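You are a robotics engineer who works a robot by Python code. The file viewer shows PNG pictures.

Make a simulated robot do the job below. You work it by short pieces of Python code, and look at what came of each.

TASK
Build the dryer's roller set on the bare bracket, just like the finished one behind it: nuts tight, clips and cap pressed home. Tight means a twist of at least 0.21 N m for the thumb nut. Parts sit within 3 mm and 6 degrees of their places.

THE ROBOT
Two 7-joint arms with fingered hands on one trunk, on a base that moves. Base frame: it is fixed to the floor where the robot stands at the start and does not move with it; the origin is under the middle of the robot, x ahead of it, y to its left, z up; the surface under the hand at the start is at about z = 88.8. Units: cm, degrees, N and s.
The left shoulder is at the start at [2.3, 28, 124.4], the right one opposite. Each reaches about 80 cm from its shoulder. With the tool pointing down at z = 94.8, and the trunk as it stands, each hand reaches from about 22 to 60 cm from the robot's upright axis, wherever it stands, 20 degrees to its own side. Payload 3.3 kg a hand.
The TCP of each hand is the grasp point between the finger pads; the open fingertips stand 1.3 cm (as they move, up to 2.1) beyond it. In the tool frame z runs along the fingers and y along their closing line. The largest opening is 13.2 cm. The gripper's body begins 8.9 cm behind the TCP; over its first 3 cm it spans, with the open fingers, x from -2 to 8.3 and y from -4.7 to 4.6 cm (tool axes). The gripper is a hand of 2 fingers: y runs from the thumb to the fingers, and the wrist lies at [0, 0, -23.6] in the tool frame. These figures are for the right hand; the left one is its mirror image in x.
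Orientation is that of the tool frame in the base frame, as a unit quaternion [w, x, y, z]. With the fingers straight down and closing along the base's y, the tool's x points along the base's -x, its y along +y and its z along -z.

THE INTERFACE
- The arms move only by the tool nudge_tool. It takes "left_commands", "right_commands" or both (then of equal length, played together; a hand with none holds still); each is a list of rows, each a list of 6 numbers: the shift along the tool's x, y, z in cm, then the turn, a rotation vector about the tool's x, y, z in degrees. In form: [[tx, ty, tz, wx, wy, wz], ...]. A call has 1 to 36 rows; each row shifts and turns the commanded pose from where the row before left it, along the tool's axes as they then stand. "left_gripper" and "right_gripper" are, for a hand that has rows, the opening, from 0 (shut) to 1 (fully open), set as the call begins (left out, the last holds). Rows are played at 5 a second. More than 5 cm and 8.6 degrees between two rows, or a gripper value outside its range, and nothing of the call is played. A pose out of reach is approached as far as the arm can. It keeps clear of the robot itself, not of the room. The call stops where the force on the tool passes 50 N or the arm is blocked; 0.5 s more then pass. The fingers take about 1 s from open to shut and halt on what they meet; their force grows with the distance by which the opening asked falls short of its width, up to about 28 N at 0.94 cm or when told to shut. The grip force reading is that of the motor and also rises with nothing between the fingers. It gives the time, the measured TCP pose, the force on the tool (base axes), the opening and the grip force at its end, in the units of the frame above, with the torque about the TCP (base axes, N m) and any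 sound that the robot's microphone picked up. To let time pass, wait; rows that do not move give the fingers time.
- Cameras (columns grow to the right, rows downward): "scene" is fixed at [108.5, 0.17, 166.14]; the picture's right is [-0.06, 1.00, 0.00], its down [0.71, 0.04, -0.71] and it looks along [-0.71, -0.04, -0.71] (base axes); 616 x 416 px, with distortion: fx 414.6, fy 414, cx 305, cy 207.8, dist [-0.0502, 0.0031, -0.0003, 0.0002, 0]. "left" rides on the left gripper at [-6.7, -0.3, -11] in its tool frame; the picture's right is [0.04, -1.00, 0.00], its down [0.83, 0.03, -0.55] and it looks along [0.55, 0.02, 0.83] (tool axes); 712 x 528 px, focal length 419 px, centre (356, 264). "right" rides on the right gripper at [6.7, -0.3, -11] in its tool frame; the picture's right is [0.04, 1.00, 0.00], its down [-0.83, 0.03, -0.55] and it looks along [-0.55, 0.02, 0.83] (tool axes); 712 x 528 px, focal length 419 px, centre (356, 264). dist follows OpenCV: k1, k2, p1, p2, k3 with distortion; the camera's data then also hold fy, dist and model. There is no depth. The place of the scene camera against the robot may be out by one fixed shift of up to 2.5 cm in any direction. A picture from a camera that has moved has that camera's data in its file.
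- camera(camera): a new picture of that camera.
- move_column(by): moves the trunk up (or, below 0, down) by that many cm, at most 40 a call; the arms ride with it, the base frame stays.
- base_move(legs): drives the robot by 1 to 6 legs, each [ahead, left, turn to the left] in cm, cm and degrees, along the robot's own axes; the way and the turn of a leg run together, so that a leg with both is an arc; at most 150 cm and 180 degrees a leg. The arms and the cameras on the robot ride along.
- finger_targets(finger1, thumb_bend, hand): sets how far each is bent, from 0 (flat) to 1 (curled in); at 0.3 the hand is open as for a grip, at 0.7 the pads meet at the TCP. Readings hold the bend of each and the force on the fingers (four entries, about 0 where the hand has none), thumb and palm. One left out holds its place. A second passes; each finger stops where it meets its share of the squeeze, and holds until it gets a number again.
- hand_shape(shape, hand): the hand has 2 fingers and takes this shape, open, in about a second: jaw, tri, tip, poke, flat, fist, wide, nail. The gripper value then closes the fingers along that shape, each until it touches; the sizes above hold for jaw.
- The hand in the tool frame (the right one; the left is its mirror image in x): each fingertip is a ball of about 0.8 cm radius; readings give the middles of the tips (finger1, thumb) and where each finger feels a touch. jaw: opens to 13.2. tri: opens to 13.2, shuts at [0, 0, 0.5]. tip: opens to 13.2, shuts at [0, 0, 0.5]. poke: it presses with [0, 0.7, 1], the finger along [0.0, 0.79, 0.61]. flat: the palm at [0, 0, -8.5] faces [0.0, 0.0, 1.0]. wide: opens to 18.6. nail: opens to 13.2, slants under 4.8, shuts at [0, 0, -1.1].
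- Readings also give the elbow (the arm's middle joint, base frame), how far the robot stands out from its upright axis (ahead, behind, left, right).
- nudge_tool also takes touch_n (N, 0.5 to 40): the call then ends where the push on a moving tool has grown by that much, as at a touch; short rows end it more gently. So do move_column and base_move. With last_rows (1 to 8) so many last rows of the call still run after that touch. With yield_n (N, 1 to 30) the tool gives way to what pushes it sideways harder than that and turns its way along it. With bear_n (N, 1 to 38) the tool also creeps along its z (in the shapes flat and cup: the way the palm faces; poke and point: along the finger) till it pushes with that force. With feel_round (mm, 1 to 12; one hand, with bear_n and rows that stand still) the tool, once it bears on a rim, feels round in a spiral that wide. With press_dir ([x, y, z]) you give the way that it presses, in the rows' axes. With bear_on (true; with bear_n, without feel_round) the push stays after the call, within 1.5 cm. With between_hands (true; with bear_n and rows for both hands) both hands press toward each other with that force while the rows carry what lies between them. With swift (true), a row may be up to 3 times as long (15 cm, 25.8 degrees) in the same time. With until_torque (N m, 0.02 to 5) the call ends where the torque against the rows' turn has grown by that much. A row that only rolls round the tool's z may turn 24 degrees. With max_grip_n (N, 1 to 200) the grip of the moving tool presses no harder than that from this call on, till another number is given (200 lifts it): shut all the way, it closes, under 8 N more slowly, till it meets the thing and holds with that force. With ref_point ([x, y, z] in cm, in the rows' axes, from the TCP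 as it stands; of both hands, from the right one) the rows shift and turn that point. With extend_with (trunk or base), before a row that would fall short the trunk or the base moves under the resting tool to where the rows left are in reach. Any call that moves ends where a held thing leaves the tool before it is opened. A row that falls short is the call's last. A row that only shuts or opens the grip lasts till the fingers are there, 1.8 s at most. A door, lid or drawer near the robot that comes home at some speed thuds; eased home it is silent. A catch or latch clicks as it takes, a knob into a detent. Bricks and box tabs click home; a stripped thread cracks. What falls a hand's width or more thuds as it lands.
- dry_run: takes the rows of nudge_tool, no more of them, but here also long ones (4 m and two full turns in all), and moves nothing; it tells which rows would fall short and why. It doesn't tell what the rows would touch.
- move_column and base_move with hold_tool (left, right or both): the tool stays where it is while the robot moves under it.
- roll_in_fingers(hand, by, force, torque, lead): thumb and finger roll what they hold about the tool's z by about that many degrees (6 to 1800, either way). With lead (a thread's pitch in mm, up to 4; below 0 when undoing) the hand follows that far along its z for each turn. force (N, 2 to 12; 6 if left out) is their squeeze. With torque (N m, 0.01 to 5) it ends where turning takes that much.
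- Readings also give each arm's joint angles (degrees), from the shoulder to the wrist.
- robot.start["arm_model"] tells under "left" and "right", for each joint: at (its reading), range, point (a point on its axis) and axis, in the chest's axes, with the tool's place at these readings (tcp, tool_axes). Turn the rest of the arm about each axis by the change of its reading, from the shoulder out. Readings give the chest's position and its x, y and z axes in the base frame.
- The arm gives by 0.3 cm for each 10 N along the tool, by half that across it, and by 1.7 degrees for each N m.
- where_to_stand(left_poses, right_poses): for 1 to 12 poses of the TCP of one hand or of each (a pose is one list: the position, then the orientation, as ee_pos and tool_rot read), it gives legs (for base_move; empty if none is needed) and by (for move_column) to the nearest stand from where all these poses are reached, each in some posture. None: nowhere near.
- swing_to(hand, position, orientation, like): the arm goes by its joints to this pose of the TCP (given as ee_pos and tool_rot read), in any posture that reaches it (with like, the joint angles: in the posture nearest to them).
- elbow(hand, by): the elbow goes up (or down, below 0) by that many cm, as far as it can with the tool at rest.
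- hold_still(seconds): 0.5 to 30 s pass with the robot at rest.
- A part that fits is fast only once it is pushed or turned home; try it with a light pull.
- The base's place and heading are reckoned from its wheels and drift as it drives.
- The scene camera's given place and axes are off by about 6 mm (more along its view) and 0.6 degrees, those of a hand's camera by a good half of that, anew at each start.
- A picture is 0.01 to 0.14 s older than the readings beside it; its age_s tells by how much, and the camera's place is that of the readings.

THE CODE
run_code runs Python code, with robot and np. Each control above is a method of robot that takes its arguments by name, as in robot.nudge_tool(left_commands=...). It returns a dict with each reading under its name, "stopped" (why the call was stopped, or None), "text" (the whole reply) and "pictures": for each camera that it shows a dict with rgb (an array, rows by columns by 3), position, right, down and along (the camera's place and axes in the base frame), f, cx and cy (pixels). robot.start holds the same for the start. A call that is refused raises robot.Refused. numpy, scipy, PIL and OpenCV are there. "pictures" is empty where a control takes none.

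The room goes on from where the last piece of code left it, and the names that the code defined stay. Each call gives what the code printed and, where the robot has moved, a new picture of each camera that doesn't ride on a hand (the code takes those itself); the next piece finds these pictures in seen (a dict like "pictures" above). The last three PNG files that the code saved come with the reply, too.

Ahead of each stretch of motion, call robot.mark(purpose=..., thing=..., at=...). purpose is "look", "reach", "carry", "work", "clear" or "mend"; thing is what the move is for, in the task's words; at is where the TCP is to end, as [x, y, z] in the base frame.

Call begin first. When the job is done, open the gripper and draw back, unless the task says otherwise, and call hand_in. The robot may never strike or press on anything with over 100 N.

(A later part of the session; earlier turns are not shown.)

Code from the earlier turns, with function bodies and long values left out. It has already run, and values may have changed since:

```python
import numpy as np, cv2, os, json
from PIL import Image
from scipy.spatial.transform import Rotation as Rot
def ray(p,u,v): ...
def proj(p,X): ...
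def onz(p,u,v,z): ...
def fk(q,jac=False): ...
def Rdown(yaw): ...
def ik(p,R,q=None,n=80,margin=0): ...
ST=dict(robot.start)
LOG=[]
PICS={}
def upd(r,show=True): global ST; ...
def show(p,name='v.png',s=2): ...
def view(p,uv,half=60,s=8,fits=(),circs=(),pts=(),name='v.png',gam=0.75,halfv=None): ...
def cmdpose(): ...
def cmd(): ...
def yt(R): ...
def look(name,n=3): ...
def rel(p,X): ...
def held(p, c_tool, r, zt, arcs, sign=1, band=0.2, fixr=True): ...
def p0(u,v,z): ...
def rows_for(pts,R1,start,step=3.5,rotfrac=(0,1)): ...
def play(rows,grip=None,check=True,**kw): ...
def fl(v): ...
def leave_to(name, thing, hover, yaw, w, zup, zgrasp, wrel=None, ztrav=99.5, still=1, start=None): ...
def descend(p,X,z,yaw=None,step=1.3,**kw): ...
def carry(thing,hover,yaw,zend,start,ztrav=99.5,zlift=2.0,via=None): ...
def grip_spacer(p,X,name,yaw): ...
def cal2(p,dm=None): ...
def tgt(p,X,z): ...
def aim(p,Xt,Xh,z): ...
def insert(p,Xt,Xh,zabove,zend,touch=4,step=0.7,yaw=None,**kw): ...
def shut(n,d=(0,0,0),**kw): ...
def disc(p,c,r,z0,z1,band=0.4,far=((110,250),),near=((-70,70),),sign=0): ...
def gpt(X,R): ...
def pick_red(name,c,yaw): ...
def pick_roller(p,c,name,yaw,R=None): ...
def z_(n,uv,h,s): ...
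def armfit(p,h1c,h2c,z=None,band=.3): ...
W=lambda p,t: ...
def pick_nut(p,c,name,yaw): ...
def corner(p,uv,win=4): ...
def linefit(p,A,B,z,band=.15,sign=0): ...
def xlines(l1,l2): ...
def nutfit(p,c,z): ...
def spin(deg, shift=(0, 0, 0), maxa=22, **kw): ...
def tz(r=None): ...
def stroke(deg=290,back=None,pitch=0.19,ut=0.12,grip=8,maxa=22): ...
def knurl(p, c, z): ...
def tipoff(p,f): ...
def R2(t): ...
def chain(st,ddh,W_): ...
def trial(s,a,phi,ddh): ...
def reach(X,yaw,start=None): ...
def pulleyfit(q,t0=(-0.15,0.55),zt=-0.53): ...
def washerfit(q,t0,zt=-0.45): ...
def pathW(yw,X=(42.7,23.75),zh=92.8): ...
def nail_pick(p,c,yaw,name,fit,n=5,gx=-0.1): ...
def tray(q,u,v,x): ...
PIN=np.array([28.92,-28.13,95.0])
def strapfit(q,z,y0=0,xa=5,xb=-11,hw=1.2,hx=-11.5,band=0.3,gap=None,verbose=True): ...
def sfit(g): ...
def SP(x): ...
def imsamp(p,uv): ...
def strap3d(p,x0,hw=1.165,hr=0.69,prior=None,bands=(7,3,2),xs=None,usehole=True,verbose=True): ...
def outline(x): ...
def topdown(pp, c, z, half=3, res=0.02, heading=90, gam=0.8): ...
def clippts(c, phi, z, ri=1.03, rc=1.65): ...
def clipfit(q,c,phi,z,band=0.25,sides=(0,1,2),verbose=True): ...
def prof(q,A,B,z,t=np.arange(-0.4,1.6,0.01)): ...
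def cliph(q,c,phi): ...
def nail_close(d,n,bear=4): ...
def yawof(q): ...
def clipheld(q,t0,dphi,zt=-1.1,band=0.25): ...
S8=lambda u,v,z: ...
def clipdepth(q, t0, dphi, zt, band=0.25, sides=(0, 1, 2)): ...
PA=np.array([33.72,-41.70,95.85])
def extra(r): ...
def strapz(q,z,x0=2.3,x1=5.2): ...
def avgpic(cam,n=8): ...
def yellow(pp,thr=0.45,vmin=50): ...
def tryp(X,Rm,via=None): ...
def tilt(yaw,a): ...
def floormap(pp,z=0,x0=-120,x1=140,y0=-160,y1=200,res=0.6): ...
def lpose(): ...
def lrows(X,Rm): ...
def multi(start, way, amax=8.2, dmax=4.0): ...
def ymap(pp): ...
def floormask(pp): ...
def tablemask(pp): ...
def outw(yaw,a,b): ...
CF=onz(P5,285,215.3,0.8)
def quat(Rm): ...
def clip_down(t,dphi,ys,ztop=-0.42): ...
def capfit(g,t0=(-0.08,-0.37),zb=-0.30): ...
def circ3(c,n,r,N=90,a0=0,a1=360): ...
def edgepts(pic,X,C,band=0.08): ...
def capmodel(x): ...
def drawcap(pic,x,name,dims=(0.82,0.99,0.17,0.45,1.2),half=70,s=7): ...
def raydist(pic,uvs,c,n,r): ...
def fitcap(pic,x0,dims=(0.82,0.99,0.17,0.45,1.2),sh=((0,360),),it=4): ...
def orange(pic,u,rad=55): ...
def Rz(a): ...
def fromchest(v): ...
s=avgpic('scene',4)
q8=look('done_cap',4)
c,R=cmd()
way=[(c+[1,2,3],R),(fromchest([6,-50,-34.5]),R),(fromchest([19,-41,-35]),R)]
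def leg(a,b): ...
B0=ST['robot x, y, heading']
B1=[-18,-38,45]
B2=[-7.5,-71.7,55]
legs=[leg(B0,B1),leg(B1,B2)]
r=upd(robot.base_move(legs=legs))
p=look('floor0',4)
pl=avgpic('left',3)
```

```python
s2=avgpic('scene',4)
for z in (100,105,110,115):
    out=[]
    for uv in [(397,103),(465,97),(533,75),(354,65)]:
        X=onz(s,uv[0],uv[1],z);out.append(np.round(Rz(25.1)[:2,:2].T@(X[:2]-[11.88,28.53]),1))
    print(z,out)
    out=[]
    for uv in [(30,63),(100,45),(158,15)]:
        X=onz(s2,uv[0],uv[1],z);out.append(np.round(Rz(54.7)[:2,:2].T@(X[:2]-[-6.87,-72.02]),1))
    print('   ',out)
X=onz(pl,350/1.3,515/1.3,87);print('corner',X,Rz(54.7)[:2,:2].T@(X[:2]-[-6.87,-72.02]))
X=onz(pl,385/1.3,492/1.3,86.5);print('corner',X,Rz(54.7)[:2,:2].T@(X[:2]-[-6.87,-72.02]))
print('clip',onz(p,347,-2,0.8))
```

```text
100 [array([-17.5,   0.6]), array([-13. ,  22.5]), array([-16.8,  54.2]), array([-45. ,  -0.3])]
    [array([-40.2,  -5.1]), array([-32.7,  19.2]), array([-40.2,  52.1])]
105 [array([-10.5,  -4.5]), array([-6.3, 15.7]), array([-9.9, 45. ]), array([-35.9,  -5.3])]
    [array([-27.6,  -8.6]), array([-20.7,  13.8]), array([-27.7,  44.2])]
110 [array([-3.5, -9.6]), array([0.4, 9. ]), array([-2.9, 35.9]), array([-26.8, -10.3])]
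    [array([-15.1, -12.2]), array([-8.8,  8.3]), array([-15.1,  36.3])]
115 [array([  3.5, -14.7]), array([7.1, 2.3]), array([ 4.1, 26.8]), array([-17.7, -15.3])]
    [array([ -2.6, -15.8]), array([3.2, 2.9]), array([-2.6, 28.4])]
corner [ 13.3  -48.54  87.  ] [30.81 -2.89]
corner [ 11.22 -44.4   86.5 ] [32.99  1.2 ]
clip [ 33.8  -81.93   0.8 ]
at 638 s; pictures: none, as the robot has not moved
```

```python
print(ST['trunk travel left (down, up)'])
robot.mark(purpose='mend',thing='yellow clip on the floor',at=fl([38,-79.8,38]))
r=upd(robot.move_column(by=-40));extra(r);print(r['trunk travel left (down, up)'],r['chest position'],r['left_ee_pos'])
assert r['stopped'] is None
r=upd(robot.move_column(by=float(max(-40,r['trunk travel left (down, up)'][0]+0.5))));extra(r);print(r['trunk travel left (down, up)'],r['chest position'],r['left_ee_pos'],r['robot x, y, heading'])
p=look('floor1',4);show(p,'a.png',1.5);print(yellow(p),proj(p,[33.8,-81.9,0.8]))
```

```text
[-67.2, 8.9]
t 642.9 p [37.71, -80.44, 62.87] yaw -10.4 tilt 2.4 F [-0.9, -0.6, 0.6] w 3.76 g 0.0 stop: None
[]
[-27.2, 48.9] [-4.94, -69.6, 99.1] [-17.62, -28.54, 58.16]
t 646.6 p [34.83, -84.7, 33.09] yaw -8.9 tilt 19.5 F [-0.3, 0.2, -0.3] w 3.76 g 0.1 stop: None
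['the right hand was carried 5.2 cm aside']
[-0.5, 75.6] [-1.43, -64.68, 72.64] [-17.59, -28.48, 31.48] [-6.89, -71.98, 54.7]
[([500, 102], 645)] [[488.68 114.26]]
at 647 s; pictures: scene, a.png
```

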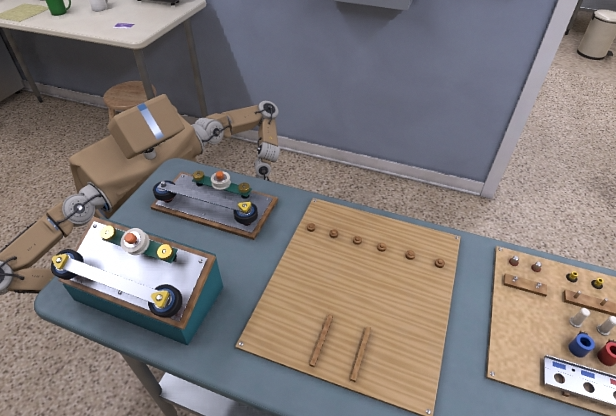

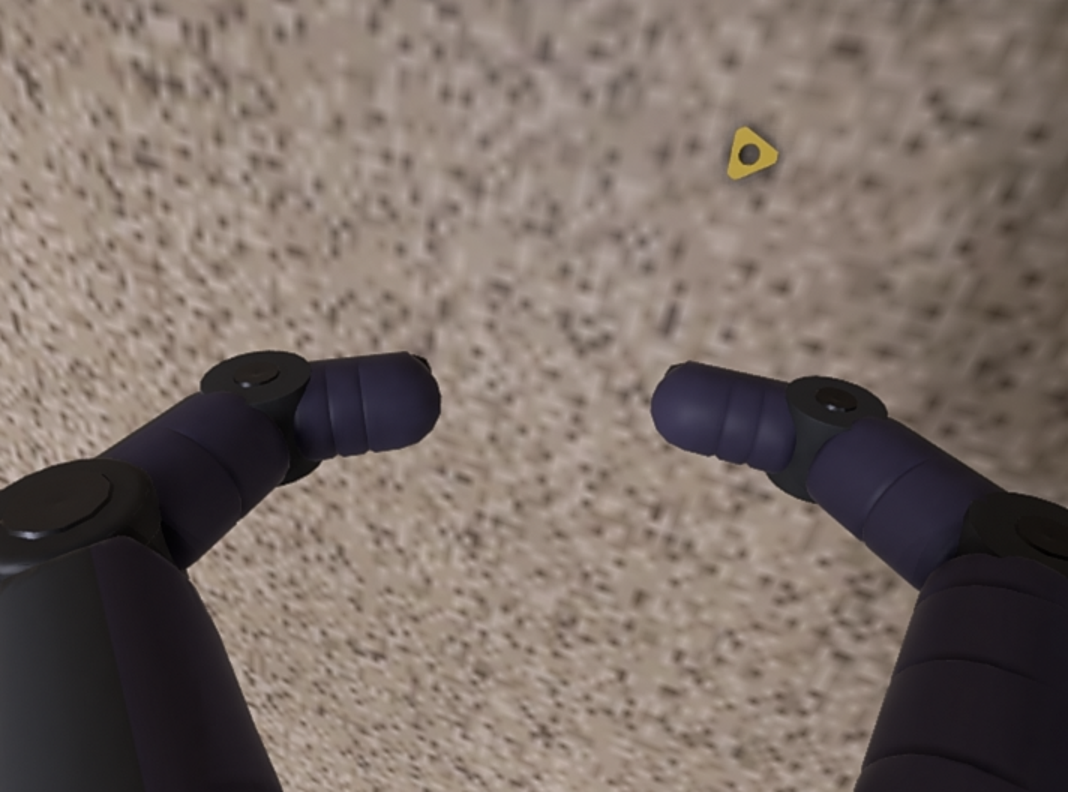

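```python
print(ST['chest axes'],ST['chest position'],ST['stands out'],ST['right_joint angles'],ST['right_elbow'])
s3=avgpic('scene',8);Image.fromarray(s3['rgb']).crop((40,70,300,240)).resize((1300,850),Image.BICUBIC).save('s.png')
CA=np.array(ST['chest axes']);CP=np.array(ST['chest position'])
for h in (0,10,15,20,25,30,35):
    X=CP+CA[2]*h;print(h,np.round(X,1),np.round(proj(s3,X)[0]))
pl=avgpic('left',3);show(pl,'b.png',1.3)
```

```text
[[0.5231, 0.7409, -0.4212], [-0.8169, 0.5768, 0.0001], [0.243, 0.344, 0.907]] [-1.43, -64.68, 72.64] [37.6, 31.2, 63.3, 63.3] [69.0, 87.7, -79.8, 143.5, -80.9, -13.5, 119.7] [47.77, -93.6, 69.2]
0 [ -1.4 -64.7  72.6] [141. 168.]
10 [  1.  -61.2  81.7] [141. 152.]
15 [  2.2 -59.5  86.2] [141. 143.]
20 [  3.4 -57.8  90.8] [141. 134.]
25 [  4.6 -56.1  95.3] [142. 124.]
30 [  5.9 -54.4  99.8] [142. 114.]
35 [  7.1 -52.6 104.4] [142. 103.]
at 647 s; pictures: s.png, b.png
```

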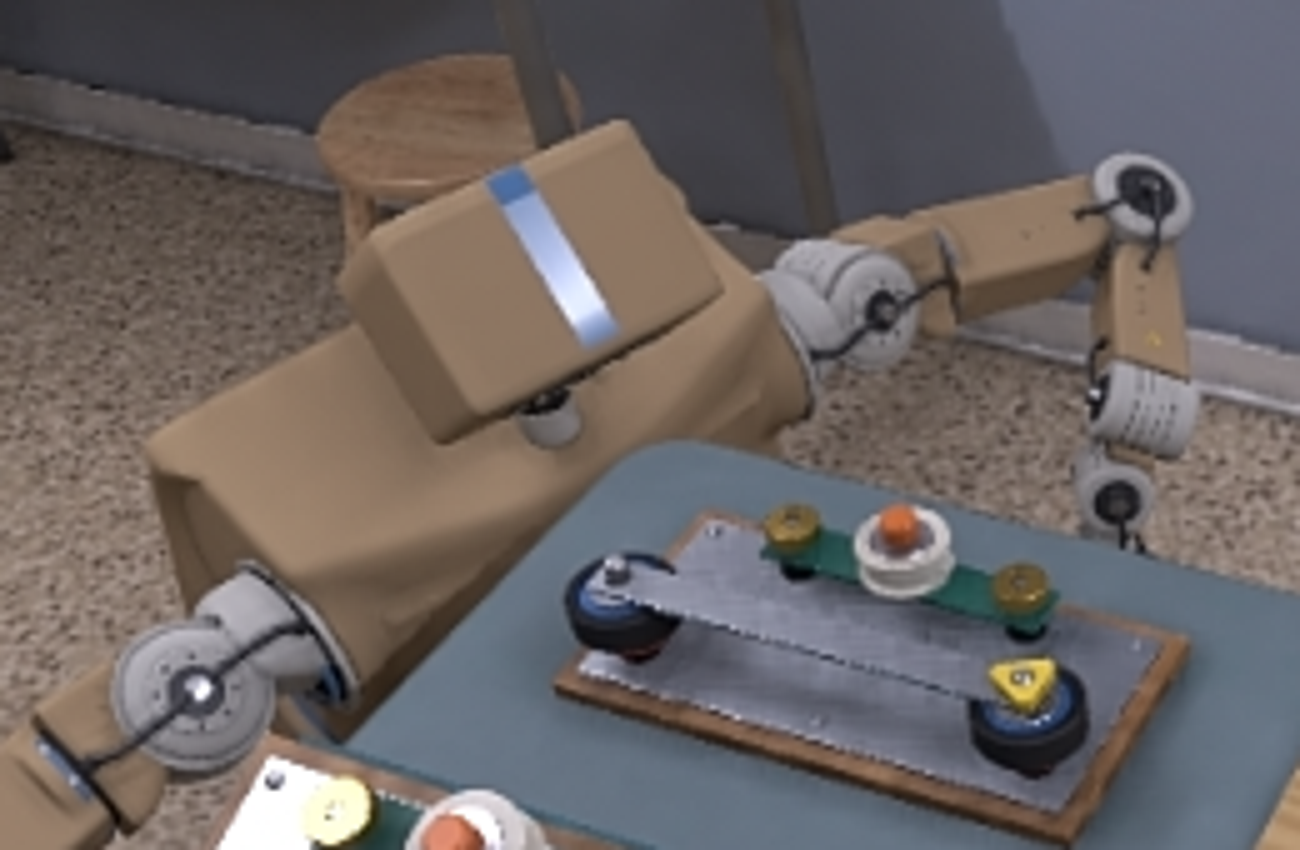

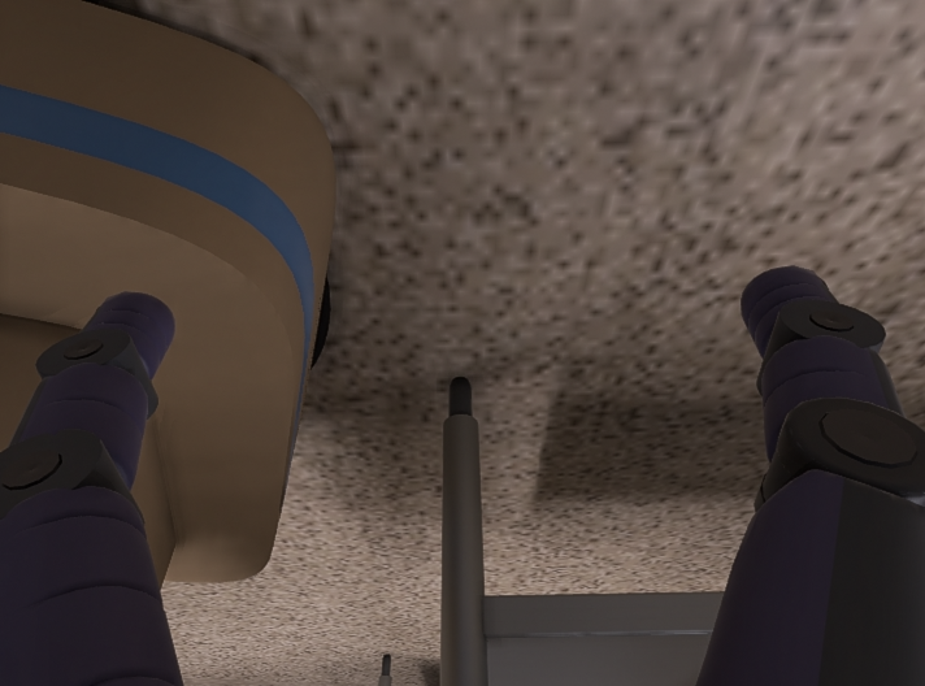

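```python
nrm=np.array([-np.sin(np.radians(54.7)),np.cos(np.radians(54.7)),0]);P0=np.array([-6.89,-71.98,0])
def sag(u,v,off=0):
    o,d=ray(s3,u/5+40,v/5+70);X=o+d*((P0+nrm*off-o)@nrm)/(d@nrm);return np.round(X,1),round(float((X-P0)@Rz(54.7)[:,0]),1)
for nme,uv in (('head front top mid',(600,348)),('head back top mid',(505,172)),('neck base',(552,430)),('neck top',(548,402)),('torso front top',(570,475))): print(nme,sag(*uv))
X,_=sag(600,348);
for off in (-9,-10,-11): print(off,sag(475,415,off),sag(440,440,off),sag(340,285,off))
d=np.abs(s3['rgb'].astype(float)-s['rgb'].astype(float))[170:235,160:280].mean();print('diff',d)
X=onz(p,500,102,0.8);print(X,p['T'],p['cmd'])
fh,phi=clipfit(p,X,80,0.8);view(p,[500,102],half=40,s=10,fits=[fh],name='v.png')
```

```text
head front top mid (array([  9.1, -49.4,  93.1]), 27.7)
head back top mid (array([  6.2, -53.4, 103.3]), 22.7)
neck base (array([  3.7, -57. ,  82.3]), 18.3)
neck top (array([  4.1, -56.5,  85. ]), 19.0)
torso front top (array([  4. , -56.7,  78.8]), 18.8)
-9 (array([ 16.6, -54.3,  93.6]), 28.0) (array([ 13.2, -59.1,  88.9]), 22.1) (array([  9.9, -63.8,  97.7]), 16.4)
-10 (array([ 18.8, -53.1,  95.3]), 30.3) (array([ 15.4, -57.8,  90.7]), 24.5) (array([ 12.2, -62.3,  99.3]), 18.9)
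-11 (array([ 20.9, -51.8,  97. ]), 32.5) (array([ 17.6, -56.4,  92.5]), 26.9) (array([ 14.5, -60.9, 100.9]), 21.4)
diff 6.506367521367522
[ 32.82 -80.92   0.8 ] [ 34.78 -84.75  33.09] [ 34.8  -84.81  33.03]
hole [ 32.87 -81.     0.8 ] rel [-2.12 12.99 29.78] r 0.623 inl 1.00 phi [78.7 77.9 78.6] ri [1.09 1.07 1.08]
at 647 s; pictures: v.png
```

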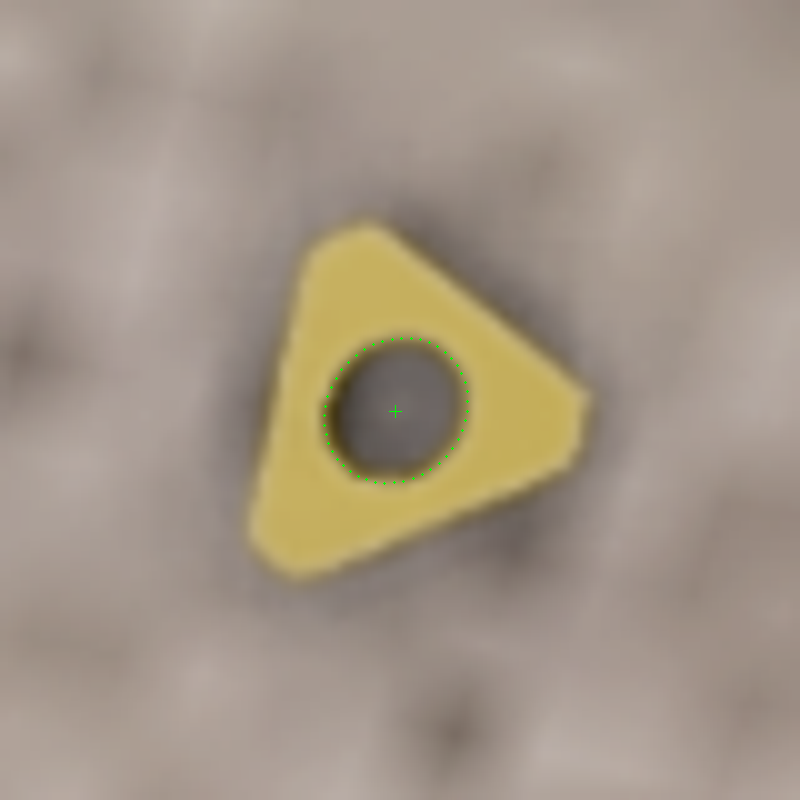

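```python
CF=fh['c'].copy();YF=phi-90;RF=Rdown(YF);G=CF-RF@np.array([-0.1,-0.33,0]);c,R=p['cmd'],p['cmdR']
test=multi((c,R),[(np.r_[(c[:2]+G[:2])/2,19],Rot.from_matrix([R,RF]).mean(weights=[0.3,0.7]).as_matrix()),(np.r_[G[:2],7],RF),(np.r_[G[:2],0.1],RF)])
print(robot.dry_run(right_commands=test)['text'])
rows=multi((c,R),[(np.r_[(c[:2]+G[:2])/2,19],Rot.from_matrix([R,RF]).mean(weights=[0.3,0.7]).as_matrix()),(np.r_[G[:2],7],RF),(np.r_[G[:2],3.2],RF)])
robot.mark(purpose='mend',thing='yellow clip on the floor',at=fl([G[0],G[1],0.35]))
r=play(rows,grip=3.8/13.2);extra(r);print(r['right_joint angles'],r['chest position'],r['trunk travel left (down, up)'])
p=look('h_clip1f',4);fh,phi=clipfit(p,onz(p,*max(yellow(p),key=lambda a:a[1])[0],0.8),78.4,0.8,band=0.3);t,dphi,fh=clipdepth(p,rel(p,fh['c']),phi-yawof(p),rel(p,fh['c'])[2]);print(W(p,t),p['T'],p['cmd'])
view(p,fh['uv'],half=130,s=4,fits=[fh],name='v.png',halfv=100)
```

```text
every row is in reach
right fingertips at the last pose, as now bent (base frame): [[33.4, -78.0, 1.2], [32.3, -83.4, 1.3]]
t 649.1 p [32.89, -80.44, 3.32] yaw -11.2 tilt 0.4 F [-0.8, 0.7, 0.1] w 3.76 g 0.1 stop: None
[]
[39.8, 50.3, -101.3, 82.7, -7.3, -30.9, 76.9] [-1.38, -64.62, 72.26] [-0.5, 75.6]
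hole [ 32.98 -80.76   0.8 ] rel [-0.2  -0.15  2.4 ] r 0.624 inl 1.00 phi [78.7 78.7 78.6] ri [1.08 1.06 1.07]
clip top [-0.27 -0.15  2.53] dphi 89.8 ri [1.09 1.07 1.09] r 0.631 inl 1.00
[ 33.05 -80.77   0.67] [ 32.82 -80.56   3.2 ] [ 32.83 -80.67   3.21]
at 649 s; pictures: scene, v.png
```

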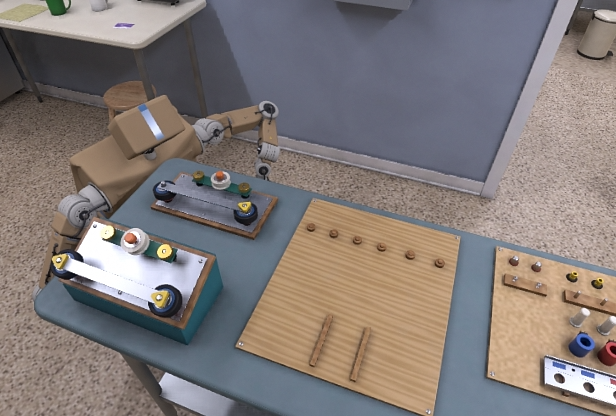

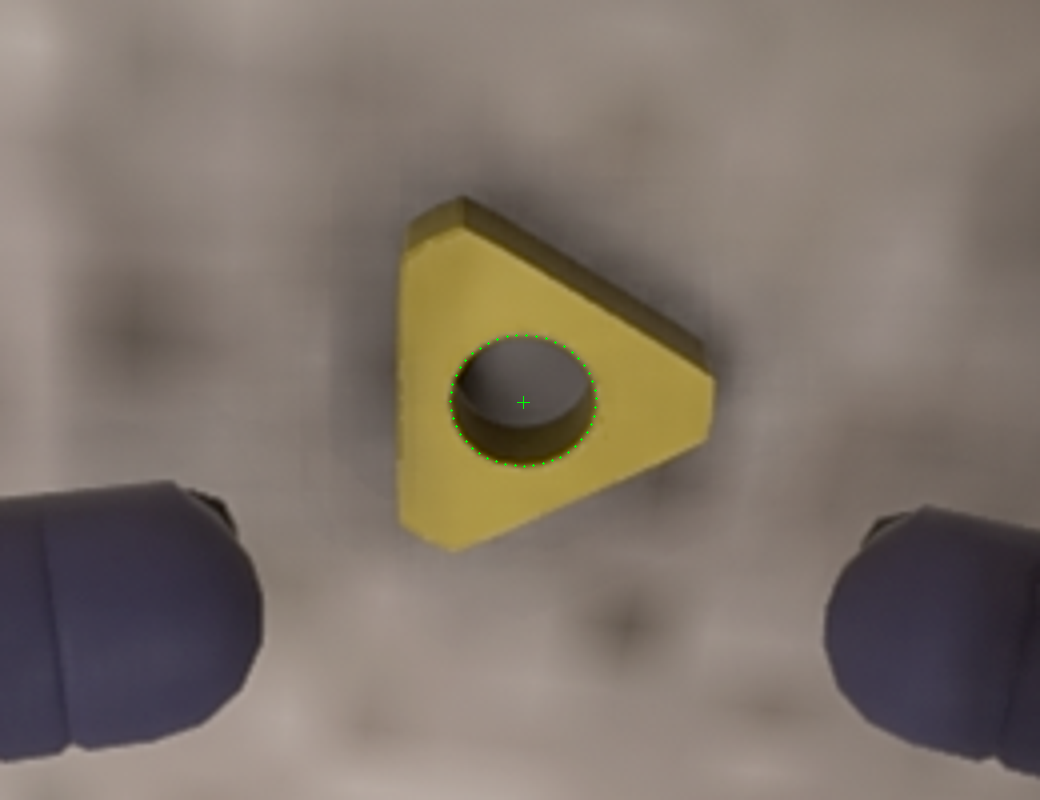

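```python
tiles=[]
for k in ('h_clip1','h_clip2','h_clip1b','h_clip1f'):
    pic=PICS[k];ys=[y for y in yellow(pic) if y[1]>500];u=min(ys,key=lambda y:np.hypot(y[0][0]-356,y[0][1]-220))[0]
    a=view(pic,u,half=56,s=6,name=None,gam=1.0).astype(float);m=np.percentile(a[...,0],97);tiles.append(np.clip(a*235/m,0,255).astype(np.uint8))
Image.fromarray(np.concatenate([np.concatenate(tiles[:2],1),np.concatenate(tiles[2:],1)],0)).save('v.png')
```

```text
at 649 s; pictures: v.png
```

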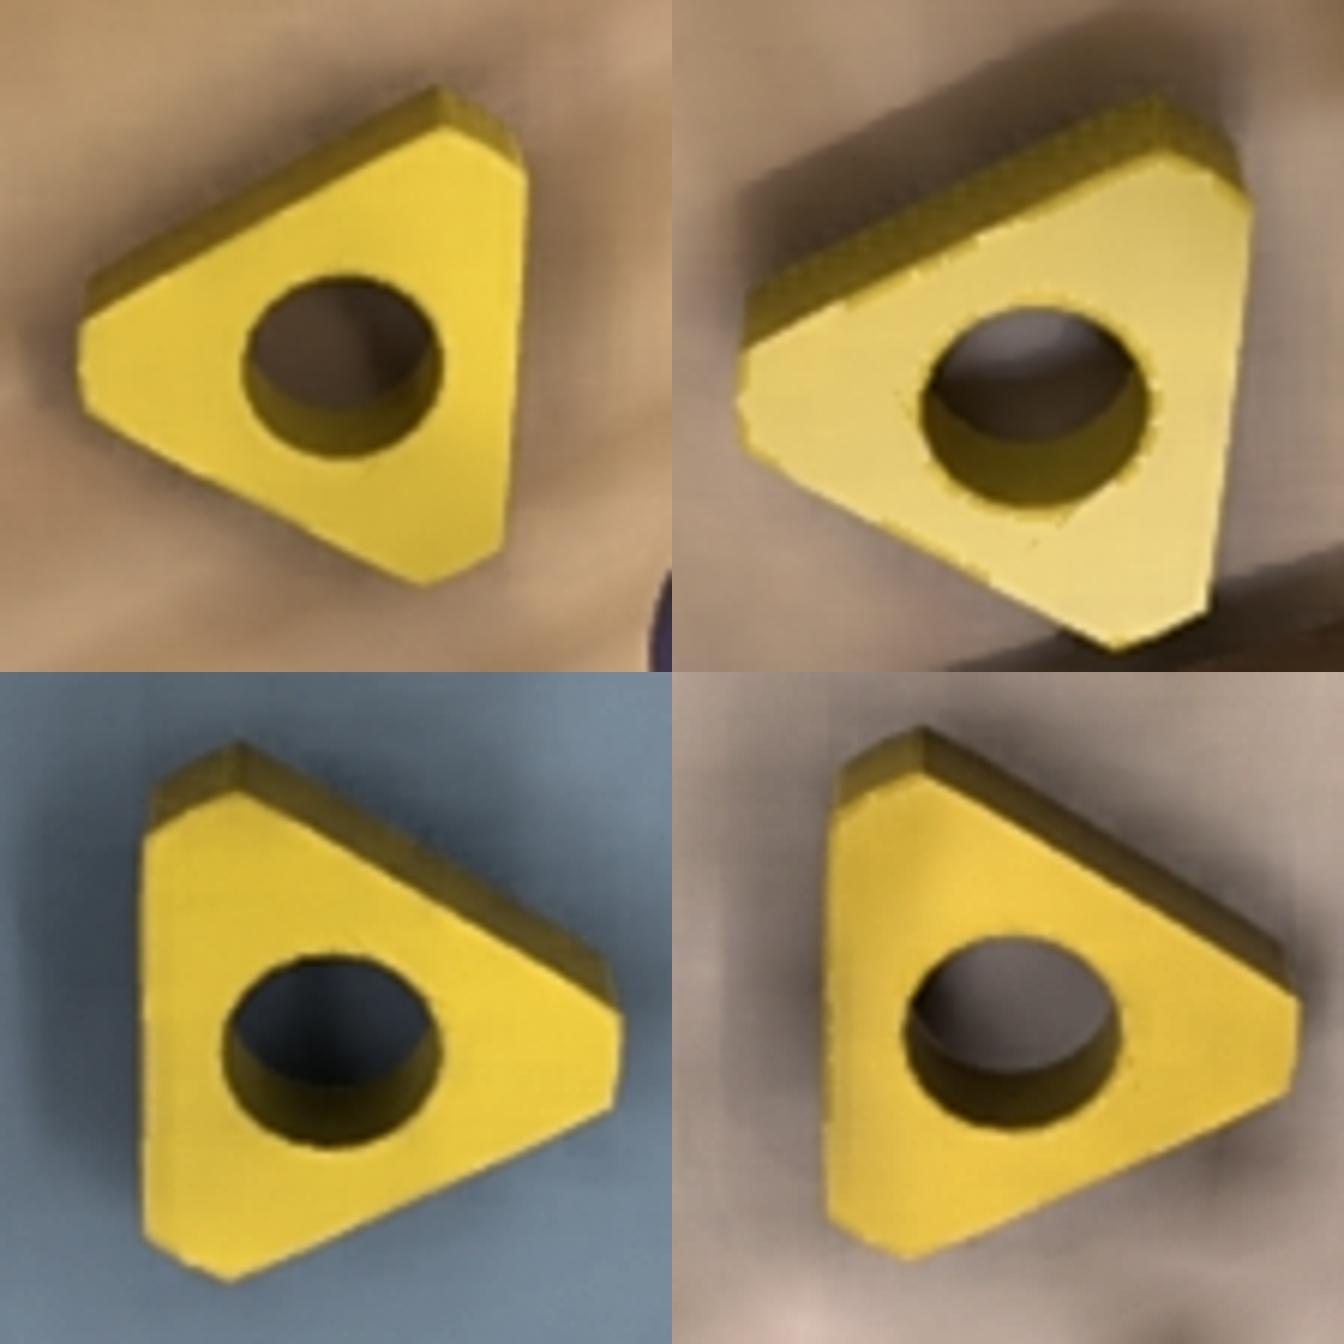

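```python
r=clip_down(t+[0.03,0,-0.1],dphi,-0.33);print(r['right_fingertips'],r['right_finger forces'])
g=look('g_clip1f',4);t,dphi,fh=clipdepth(g,[-0.1,-0.33,-0.35],90,-0.35);print(W(g,t),g['T'],g['cmd'])
view(g,fh['uv'],half=130,s=4,fits=[fh],name='v.png',halfv=100)
```

```text
t 650.2 p [32.98, -80.44, 0.33] yaw -11.7 tilt 0.3 F [-1.2, 0.3, 0.6] w 3.76 g 0.0 stop: None
[[0.01, 2.71, -1.1], [0.01, -2.82, -1.21]] [0.0, 0.1, 0.0, 0.1, 0.0, 0.1]
clip top [-0.04 -0.32 -0.42] dphi 90.3 ri [1.08 1.08 1.08] r 0.629 inl 1.00
[ 32.95 -80.79   0.74] [ 32.97 -80.47   0.32] [ 33.   -80.52   0.38]
at 650 s; pictures: scene, v.png
```

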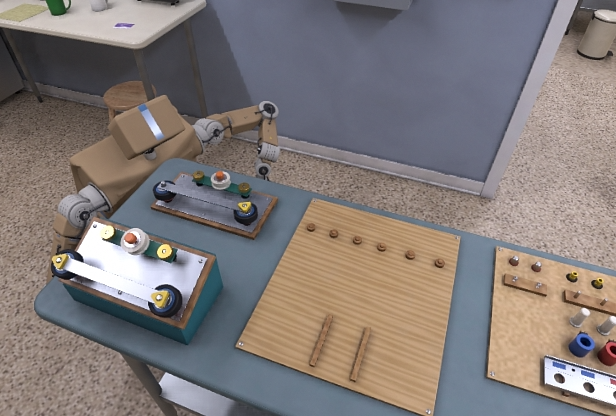

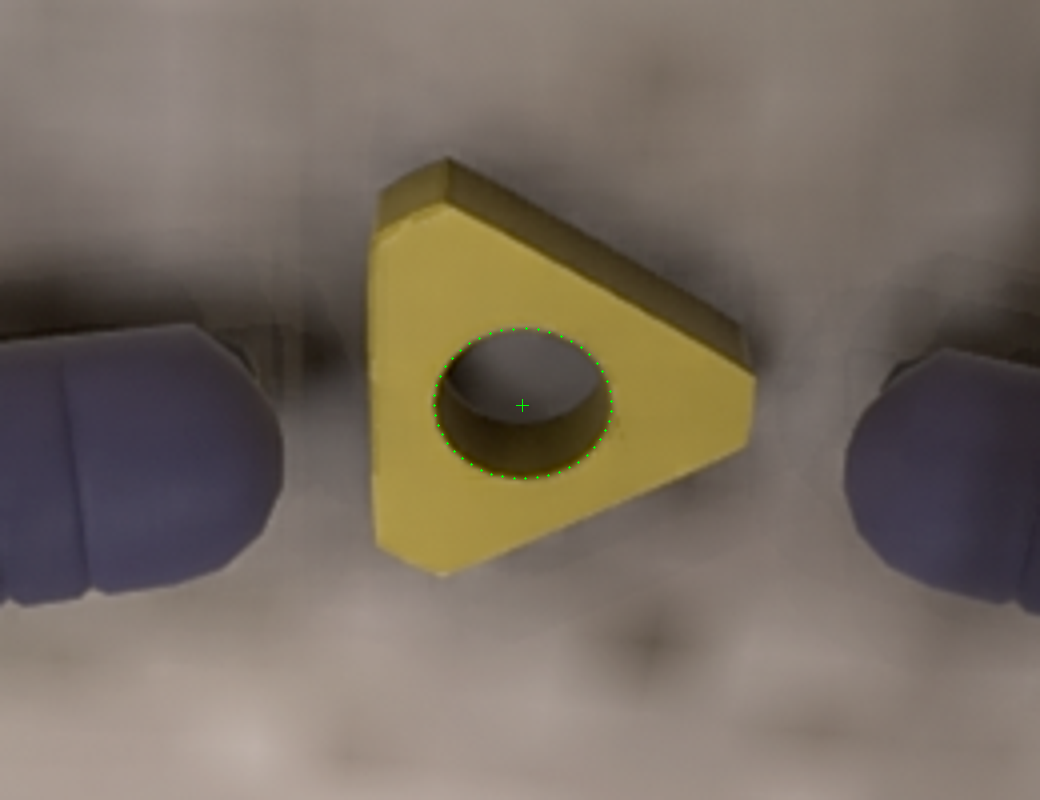

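```python
r=upd(robot.nudge_tool(right_commands=[[0.04,0,0.05,0,0,0]]+[[0]*6]*7,right_gripper=0,max_grip_n=5));print(r['right_fingertips'],r['right_finger forces'],r.get('right_touch'))
g=look('c_clip1f',3);t,dphi,fh=clipdepth(g,[-0.1,-0.4,-0.45],90,-0.45)
r=play([[0,0,-0.5,0,0,0],[0,0,-1.0,0,0,0]]);print(r['right_fingertips'],r['right_finger forces'],r.get('right_touch'))
g=look('l_clip1f',3);t,dphi,fh=clipdepth(g,t,dphi,t[2])
view(g,fh['uv'],half=130,s=4,fits=[fh],name='v.png',halfv=100)
```

```text
t 652.7 p [32.93, -80.46, 0.3] yaw -11.7 tilt 0.3 F [1.3, -0.1, 1.9] w 1.96 g 4.6 stop: None
[[0.08, 1.56, -1.08], [0.03, -2.06, -1.05]] [5.1, 0.1, 0.0, 0.1, 5.2, 0.0] [[-0.07, 1.13, -0.32], [-0.02, -1.57, -0.38]]
clip top [-0.14 -0.49 -0.43] dphi 90.3 ri [1.09 1.08 1.08] r 0.631 inl 0.96
t 654.2 p [32.84, -80.46, 1.76] yaw -11.7 tilt 0.3 F [-0.9, -0.1, 0.3] w 1.92 g 5.0 stop: None
[[0.01, 1.62, -0.97], [0.03, -2.06, -1.05]] [4.2, 0.1, 0.1, 0.1, 4.2, 0.1] [[0.01, 1.25, -0.32], [0.03, -1.66, -0.41]]
clip top [-0.13 -0.46 -0.43] dphi 90.7 ri [1.09 1.09 1.06] r 0.629 inl 0.90
at 654 s; pictures: scene, v.png
```

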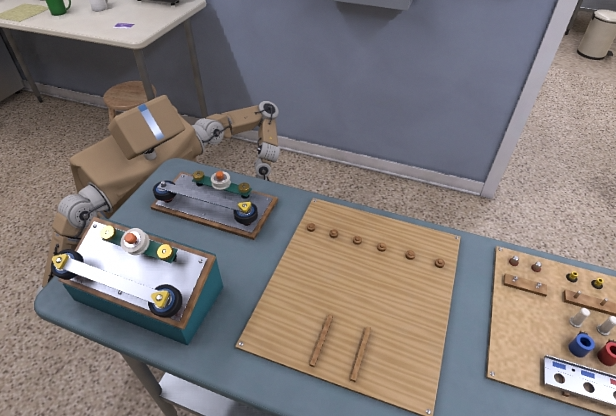

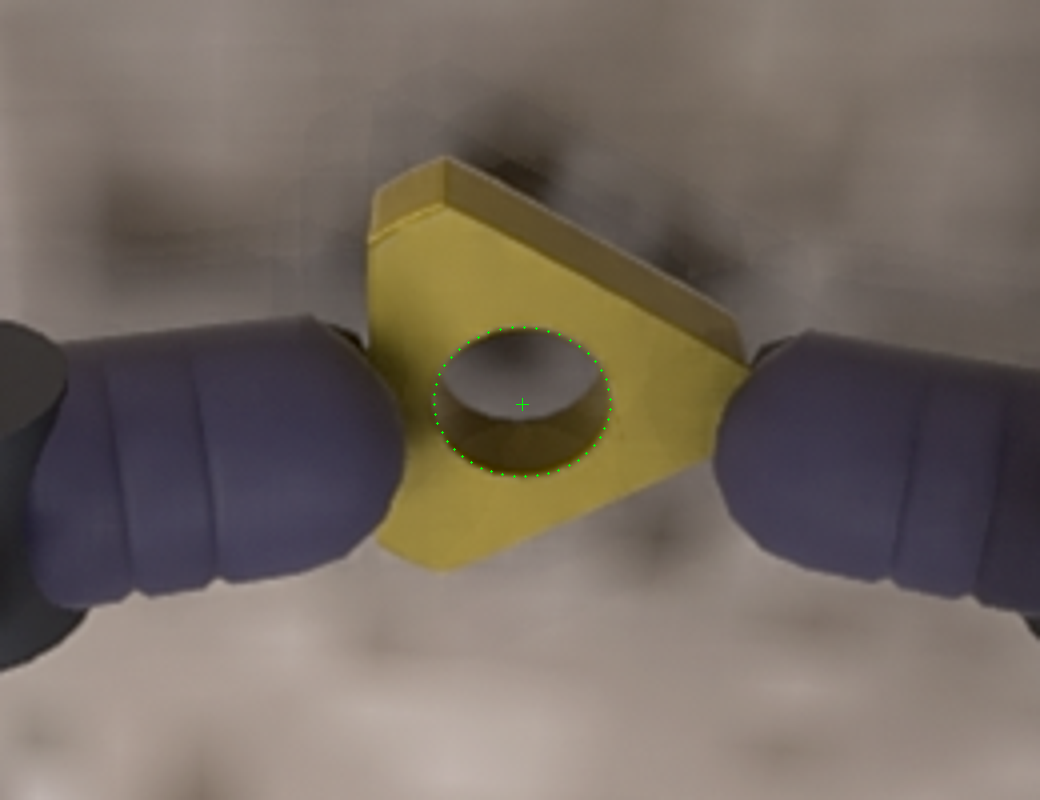

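```python
bx,by,bh=ST['robot x, y, heading'];print(bx,by,bh)
for cz in (139,134,128):
    CHp=np.array([bx+0.4,by+0.3,cz]);q=np.array([25,38,-103,58,-17,-16,81.]);print(cz)
    for pos,yw in (([33,-80.5,cz-70],-11.7),([38,-77,88],0),([39,-71,100],15),([36,-55,101],33),([33.7,-41.7,97],43),([33.7,-41.7,95],43)):
        q,e=ik(Rz(bh).T@(np.array(pos)-CHp),Rz(bh).T@Rdown(yw),q,margin=3);print('   ',np.round(q),round(e,2),np.round(CHp+Rz(bh)@fk(q,True)[3][3]))
```

```text
-6.89 -71.98 54.7
139
    [  26.   42. -102.   68.  -19.  -21.   83.] 0.0 [ 37. -89. 118.]
    [ 51.  67. -97. 111. -52. -28.  90.] 0.0 [ 44. -93. 130.]
    [ 71.  64. -89. 122. -81. -15.  96.] 0.01 [ 46. -89. 134.]
    [ 83.  33. -97.  94. -80.  -7.  83.] 0.0 [ 43. -73. 136.]
    [  80.   -4. -109.   32.  -72.   10.   51.] 0.01 [ 30. -61. 133.]
    [  77.   -7. -114.   24.  -69.   14.   49.] 0.02 [ 28. -60. 132.]
134
    [  26.   42. -102.   68.  -19.  -21.   83.] 0.0 [ 37. -89. 113.]
    [ 56.  71. -94. 120. -63. -26.  98.] 0.0 [ 45. -94. 127.]
    [  97.   65. -109.  129.  -78.   -6.  103.] 0.0 [ 46. -89. 135.]
    [  97.   32. -107.  100.  -76.    3.   89.] 0.0 [ 43. -73. 136.]
    [  90.    0. -116.   48.  -70.   17.   63.] 0.01 [ 32. -61. 133.]
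    [  87.   -1. -117.   46.  -68.   17.   62.] 0.0 [ 32. -61. 132.]
128
    [  26.   42. -102.   68.  -19.  -21.   83.] 0.0 [ 37. -89. 107.]
    [ 65.  75. -89. 130. -76. -20. 107.] 0.0 [ 45. -95. 124.]
    [ 123.   62. -126.  133.  -75.    7.  107.] 0.0 [ 46. -89. 135.]
    [ 115.   30. -121.  105.  -67.   16.   94.] 0.0 [ 42. -74. 138.]
    [ 103.    1. -127.   61.  -63.   29.   74.] 0.0 [ 33. -62. 133.]
    [ 101.    1. -128.   60.  -61.   28.   74.] 0.0 [ 32. -62. 132.]
at 654 s; pictures: none, as the robot has not moved
```

```python
robot.mark(purpose='carry',thing='yellow clip',at=fl([33.7,-41.4,95.1]))
r=upd(robot.move_column(by=40));extra(r);print(r['trunk travel left (down, up)'],r['chest position'],r['left_ee_pos'],r['right_joint angles'])
assert r['stopped'] is None and r['right_width']>1.6
r=upd(robot.move_column(by=22));extra(r);print(r['trunk travel left (down, up)'],r['chest position'],r['left_ee_pos'],r['right_joint angles'],r['right_finger forces'])
g=look('l2_clip1f',3);t,dphi,fh=clipdepth(g,t,dphi,t[2])
view(g,fh['uv'],half=130,s=4,fits=[fh],name='v.png',halfv=100)
```

```text
t 659.7 p [32.95, -80.38, 41.65] yaw -11.7 tilt 0.3 F [0.4, 0.1, 0.4] w 1.93 g 5.1 stop: None
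[]
[-40.5, 35.6] [-5.95, -70.98, 112.28] [-17.59, -28.52, 71.35] [6.1, 40.7, -60.6, 66.7, -25.1, -28.6, 55.4]
t 663.0 p [32.9, -80.4, 63.82] yaw -11.8 tilt 0.2 F [0.9, -0.5, 0.5] w 1.83 g 5.7 stop: None
[]
[-62.5, 13.6] [-6.47, -71.75, 134.24] [-17.55, -28.52, 93.28] [-4.2, 35.0, -39.4, 64.9, -28.5, -33.9, 39.8] [4.0, 0.1, 0.0, 0.0, 3.9, 0.0]
clip top [ 0.01 -0.45 -0.57] dphi 91.0 ri [1.06 1.05 1.09] r 0.654 inl 0.76
at 663 s; pictures: scene, v.png
```

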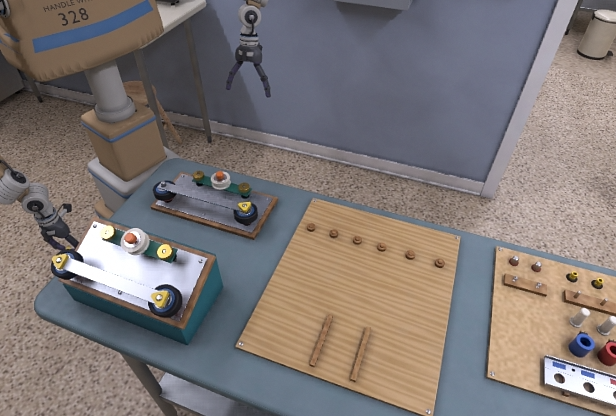

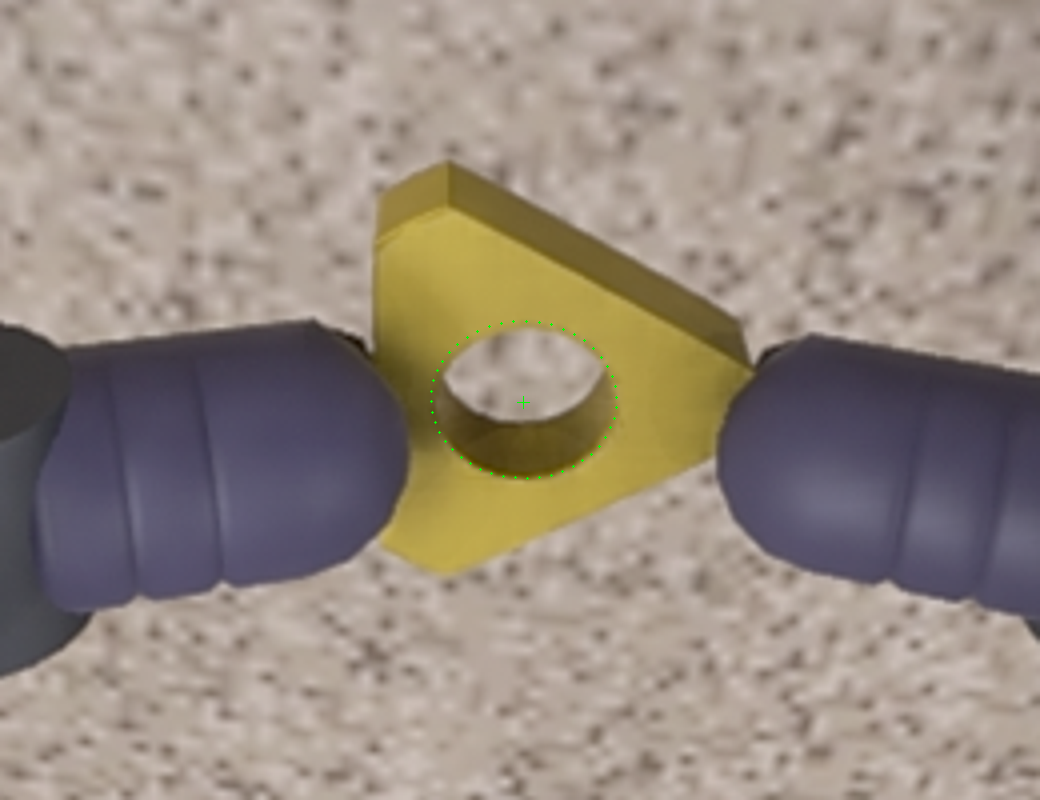

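```python
TC=np.array([-0.13,-0.45,-0.43]);YA=43-0.7
h=np.r_[PA[0]+0.1,PA[1]-0.4,97.6]-Rdown(YA)@np.array([TC[0],TC[1],0])
way=[([37,-79,78],Rdown(-6)),([41,-77,92],Rdown(4)),([41,-70,101],Rdown(16)),([37,-55,102],Rdown(33)),(h+[0.4,-2,1.6],Rdown(YA)),(h,Rdown(YA))]
rows=multi((g['cmd'],g['cmdR']),way);print(len(rows),robot.dry_run(right_commands=rows)['text'])
r=play(rows);extra(r);print(r['right_joint angles'],r['right_finger forces'],r['chest position'])
q=look('h_postA_clip3',4);show(q,'a.png',1.5)
```

```text
20 every row is in reach
right fingertips at the last pose, as now bent (base frame): [[32.3, -40.6, 98.6], [34.8, -43.4, 98.7]]
t 664.9 p [39.6, -78.44, 85.14] yaw -0.9 tilt 0.7 F [-0.4, -0.7, 0.0] w 0.48 g 0.1 stop: stopped in row 8 (right hand): the held thing left the tool; the commanded pose is now the measured one
['heard: thud', 'stopped in row 8 (right hand): the held thing left the tool; the commanded pose is now the measured one']
[5.1, 63.9, -31.9, 111.7, -74.9, -34.4, 81.2] [0.1, 0.1, 0.0, 0.0, 0.0, 0.0] [-6.43, -71.77, 134.37]
at 666 s; pictures: scene, a.png
```

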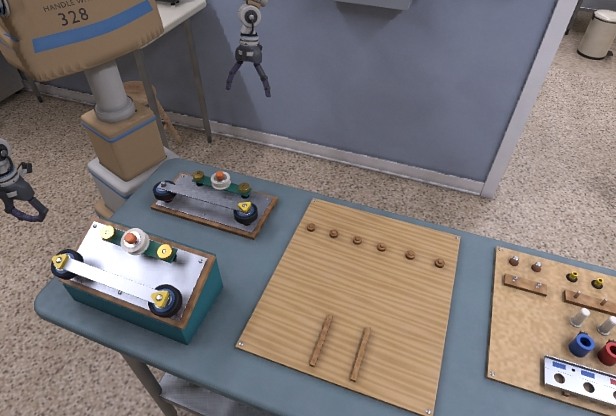

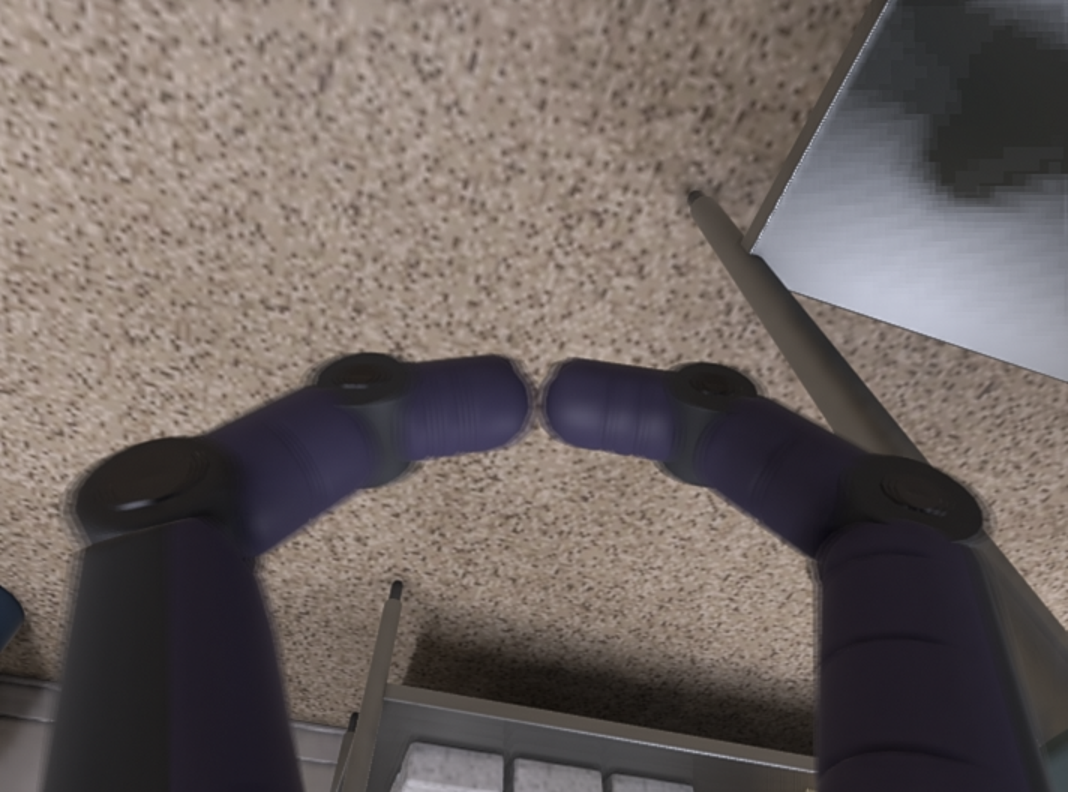

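```python
pl=avgpic('left',6);pr=look('search2',6);s4=avgpic('scene',6)
for n_,pic in (('left',pl),('right',pr),('scene',s4)):
    ys=yellow(pic,0.42,45);print(n_,[(u,a_,np.round(onz(pic,u[0],u[1],0.5)[:2]).tolist()) for u,a_ in ys][:20])
show(pl,'b.png',1.6);print(proj(pl,[36,-79,0]),proj(pr,[36,-79,0]))
```

```text
left [([640, 24], 110, [26.0, 25.0]), ([425, 519], 127, [545.0, -122.0]), ([535, 518], 27, [586.0, 3.0]), ([418, 518], 1, [536.0, -129.0]), ([411, 524], 1, [568.0, -144.0]), ([414, 526], 3, [582.0, -143.0]), ([433, 525], 1, [585.0, -119.0])]
right []
scene [([199, 177], 23, [-80.0, -76.0]), ([244, 188], 43, [-71.0, -47.0]), ([245, 206], 85, [-56.0, -44.0]), ([111, 236], 18, [-29.0, -112.0]), ([166, 252], 108, [-21.0, -79.0]), ([57, 254], 4, [-16.0, -136.0]), ([61, 261], 100, [-11.0, -131.0]), ([53, 263], 1, [-10.0, -135.0]), ([572, 276], 50, [-17.0, 125.0]), ([598, 282], 52, [-14.0, 137.0]), ([160, 298], 143, [7.0, -74.0])]
[[246.28 175.68]] [[352.15  -1.43]]
at 666 s; pictures: scene, b.png
```

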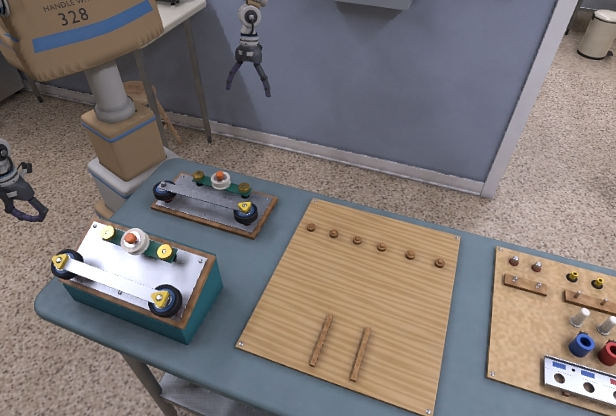

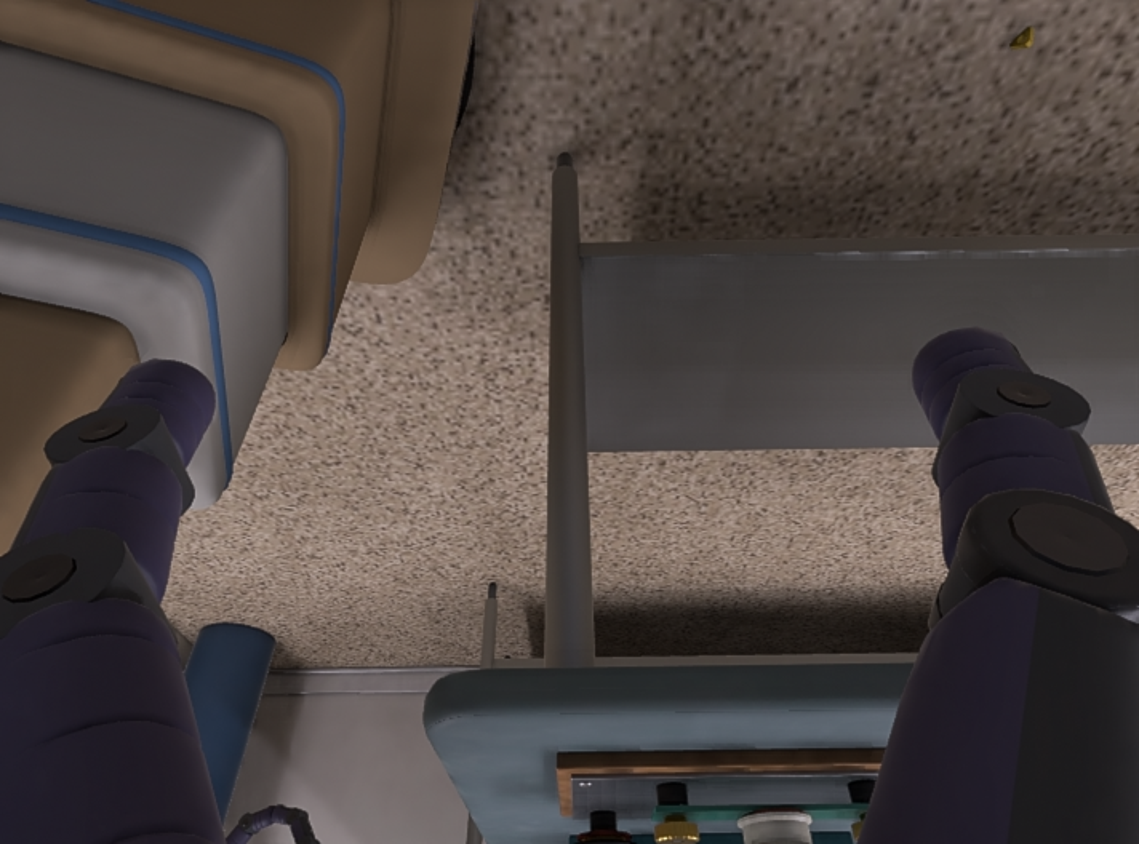

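```python
pl=avgpic('left',16)
a=pl['rgb'][0:50,610:670].astype(float);a=np.clip(a*2.0,0,255).astype(np.uint8);Image.fromarray(a).resize((1200,1000),Image.BICUBIC).save('v.png')
ys=yellow(pl,0.42,30);print(ys[:3]);print(onz(pl,640,24,0.5),onz(pl,640,24,1.4),pl['position'],onz(pl,353,97,0))
print(proj(s4,[26,25,0.5]))
```

```text
[([640, 24], 117), ([426, 518], 136), ([535, 518], 26)]
[26.26 25.24  0.5 ] [25.79 24.79  1.4 ] [-26.52 -25.74 102.4 ] [ 22.72 -41.31   0.  ]
[[374.94 349.01]]
at 666 s; pictures: v.png
```

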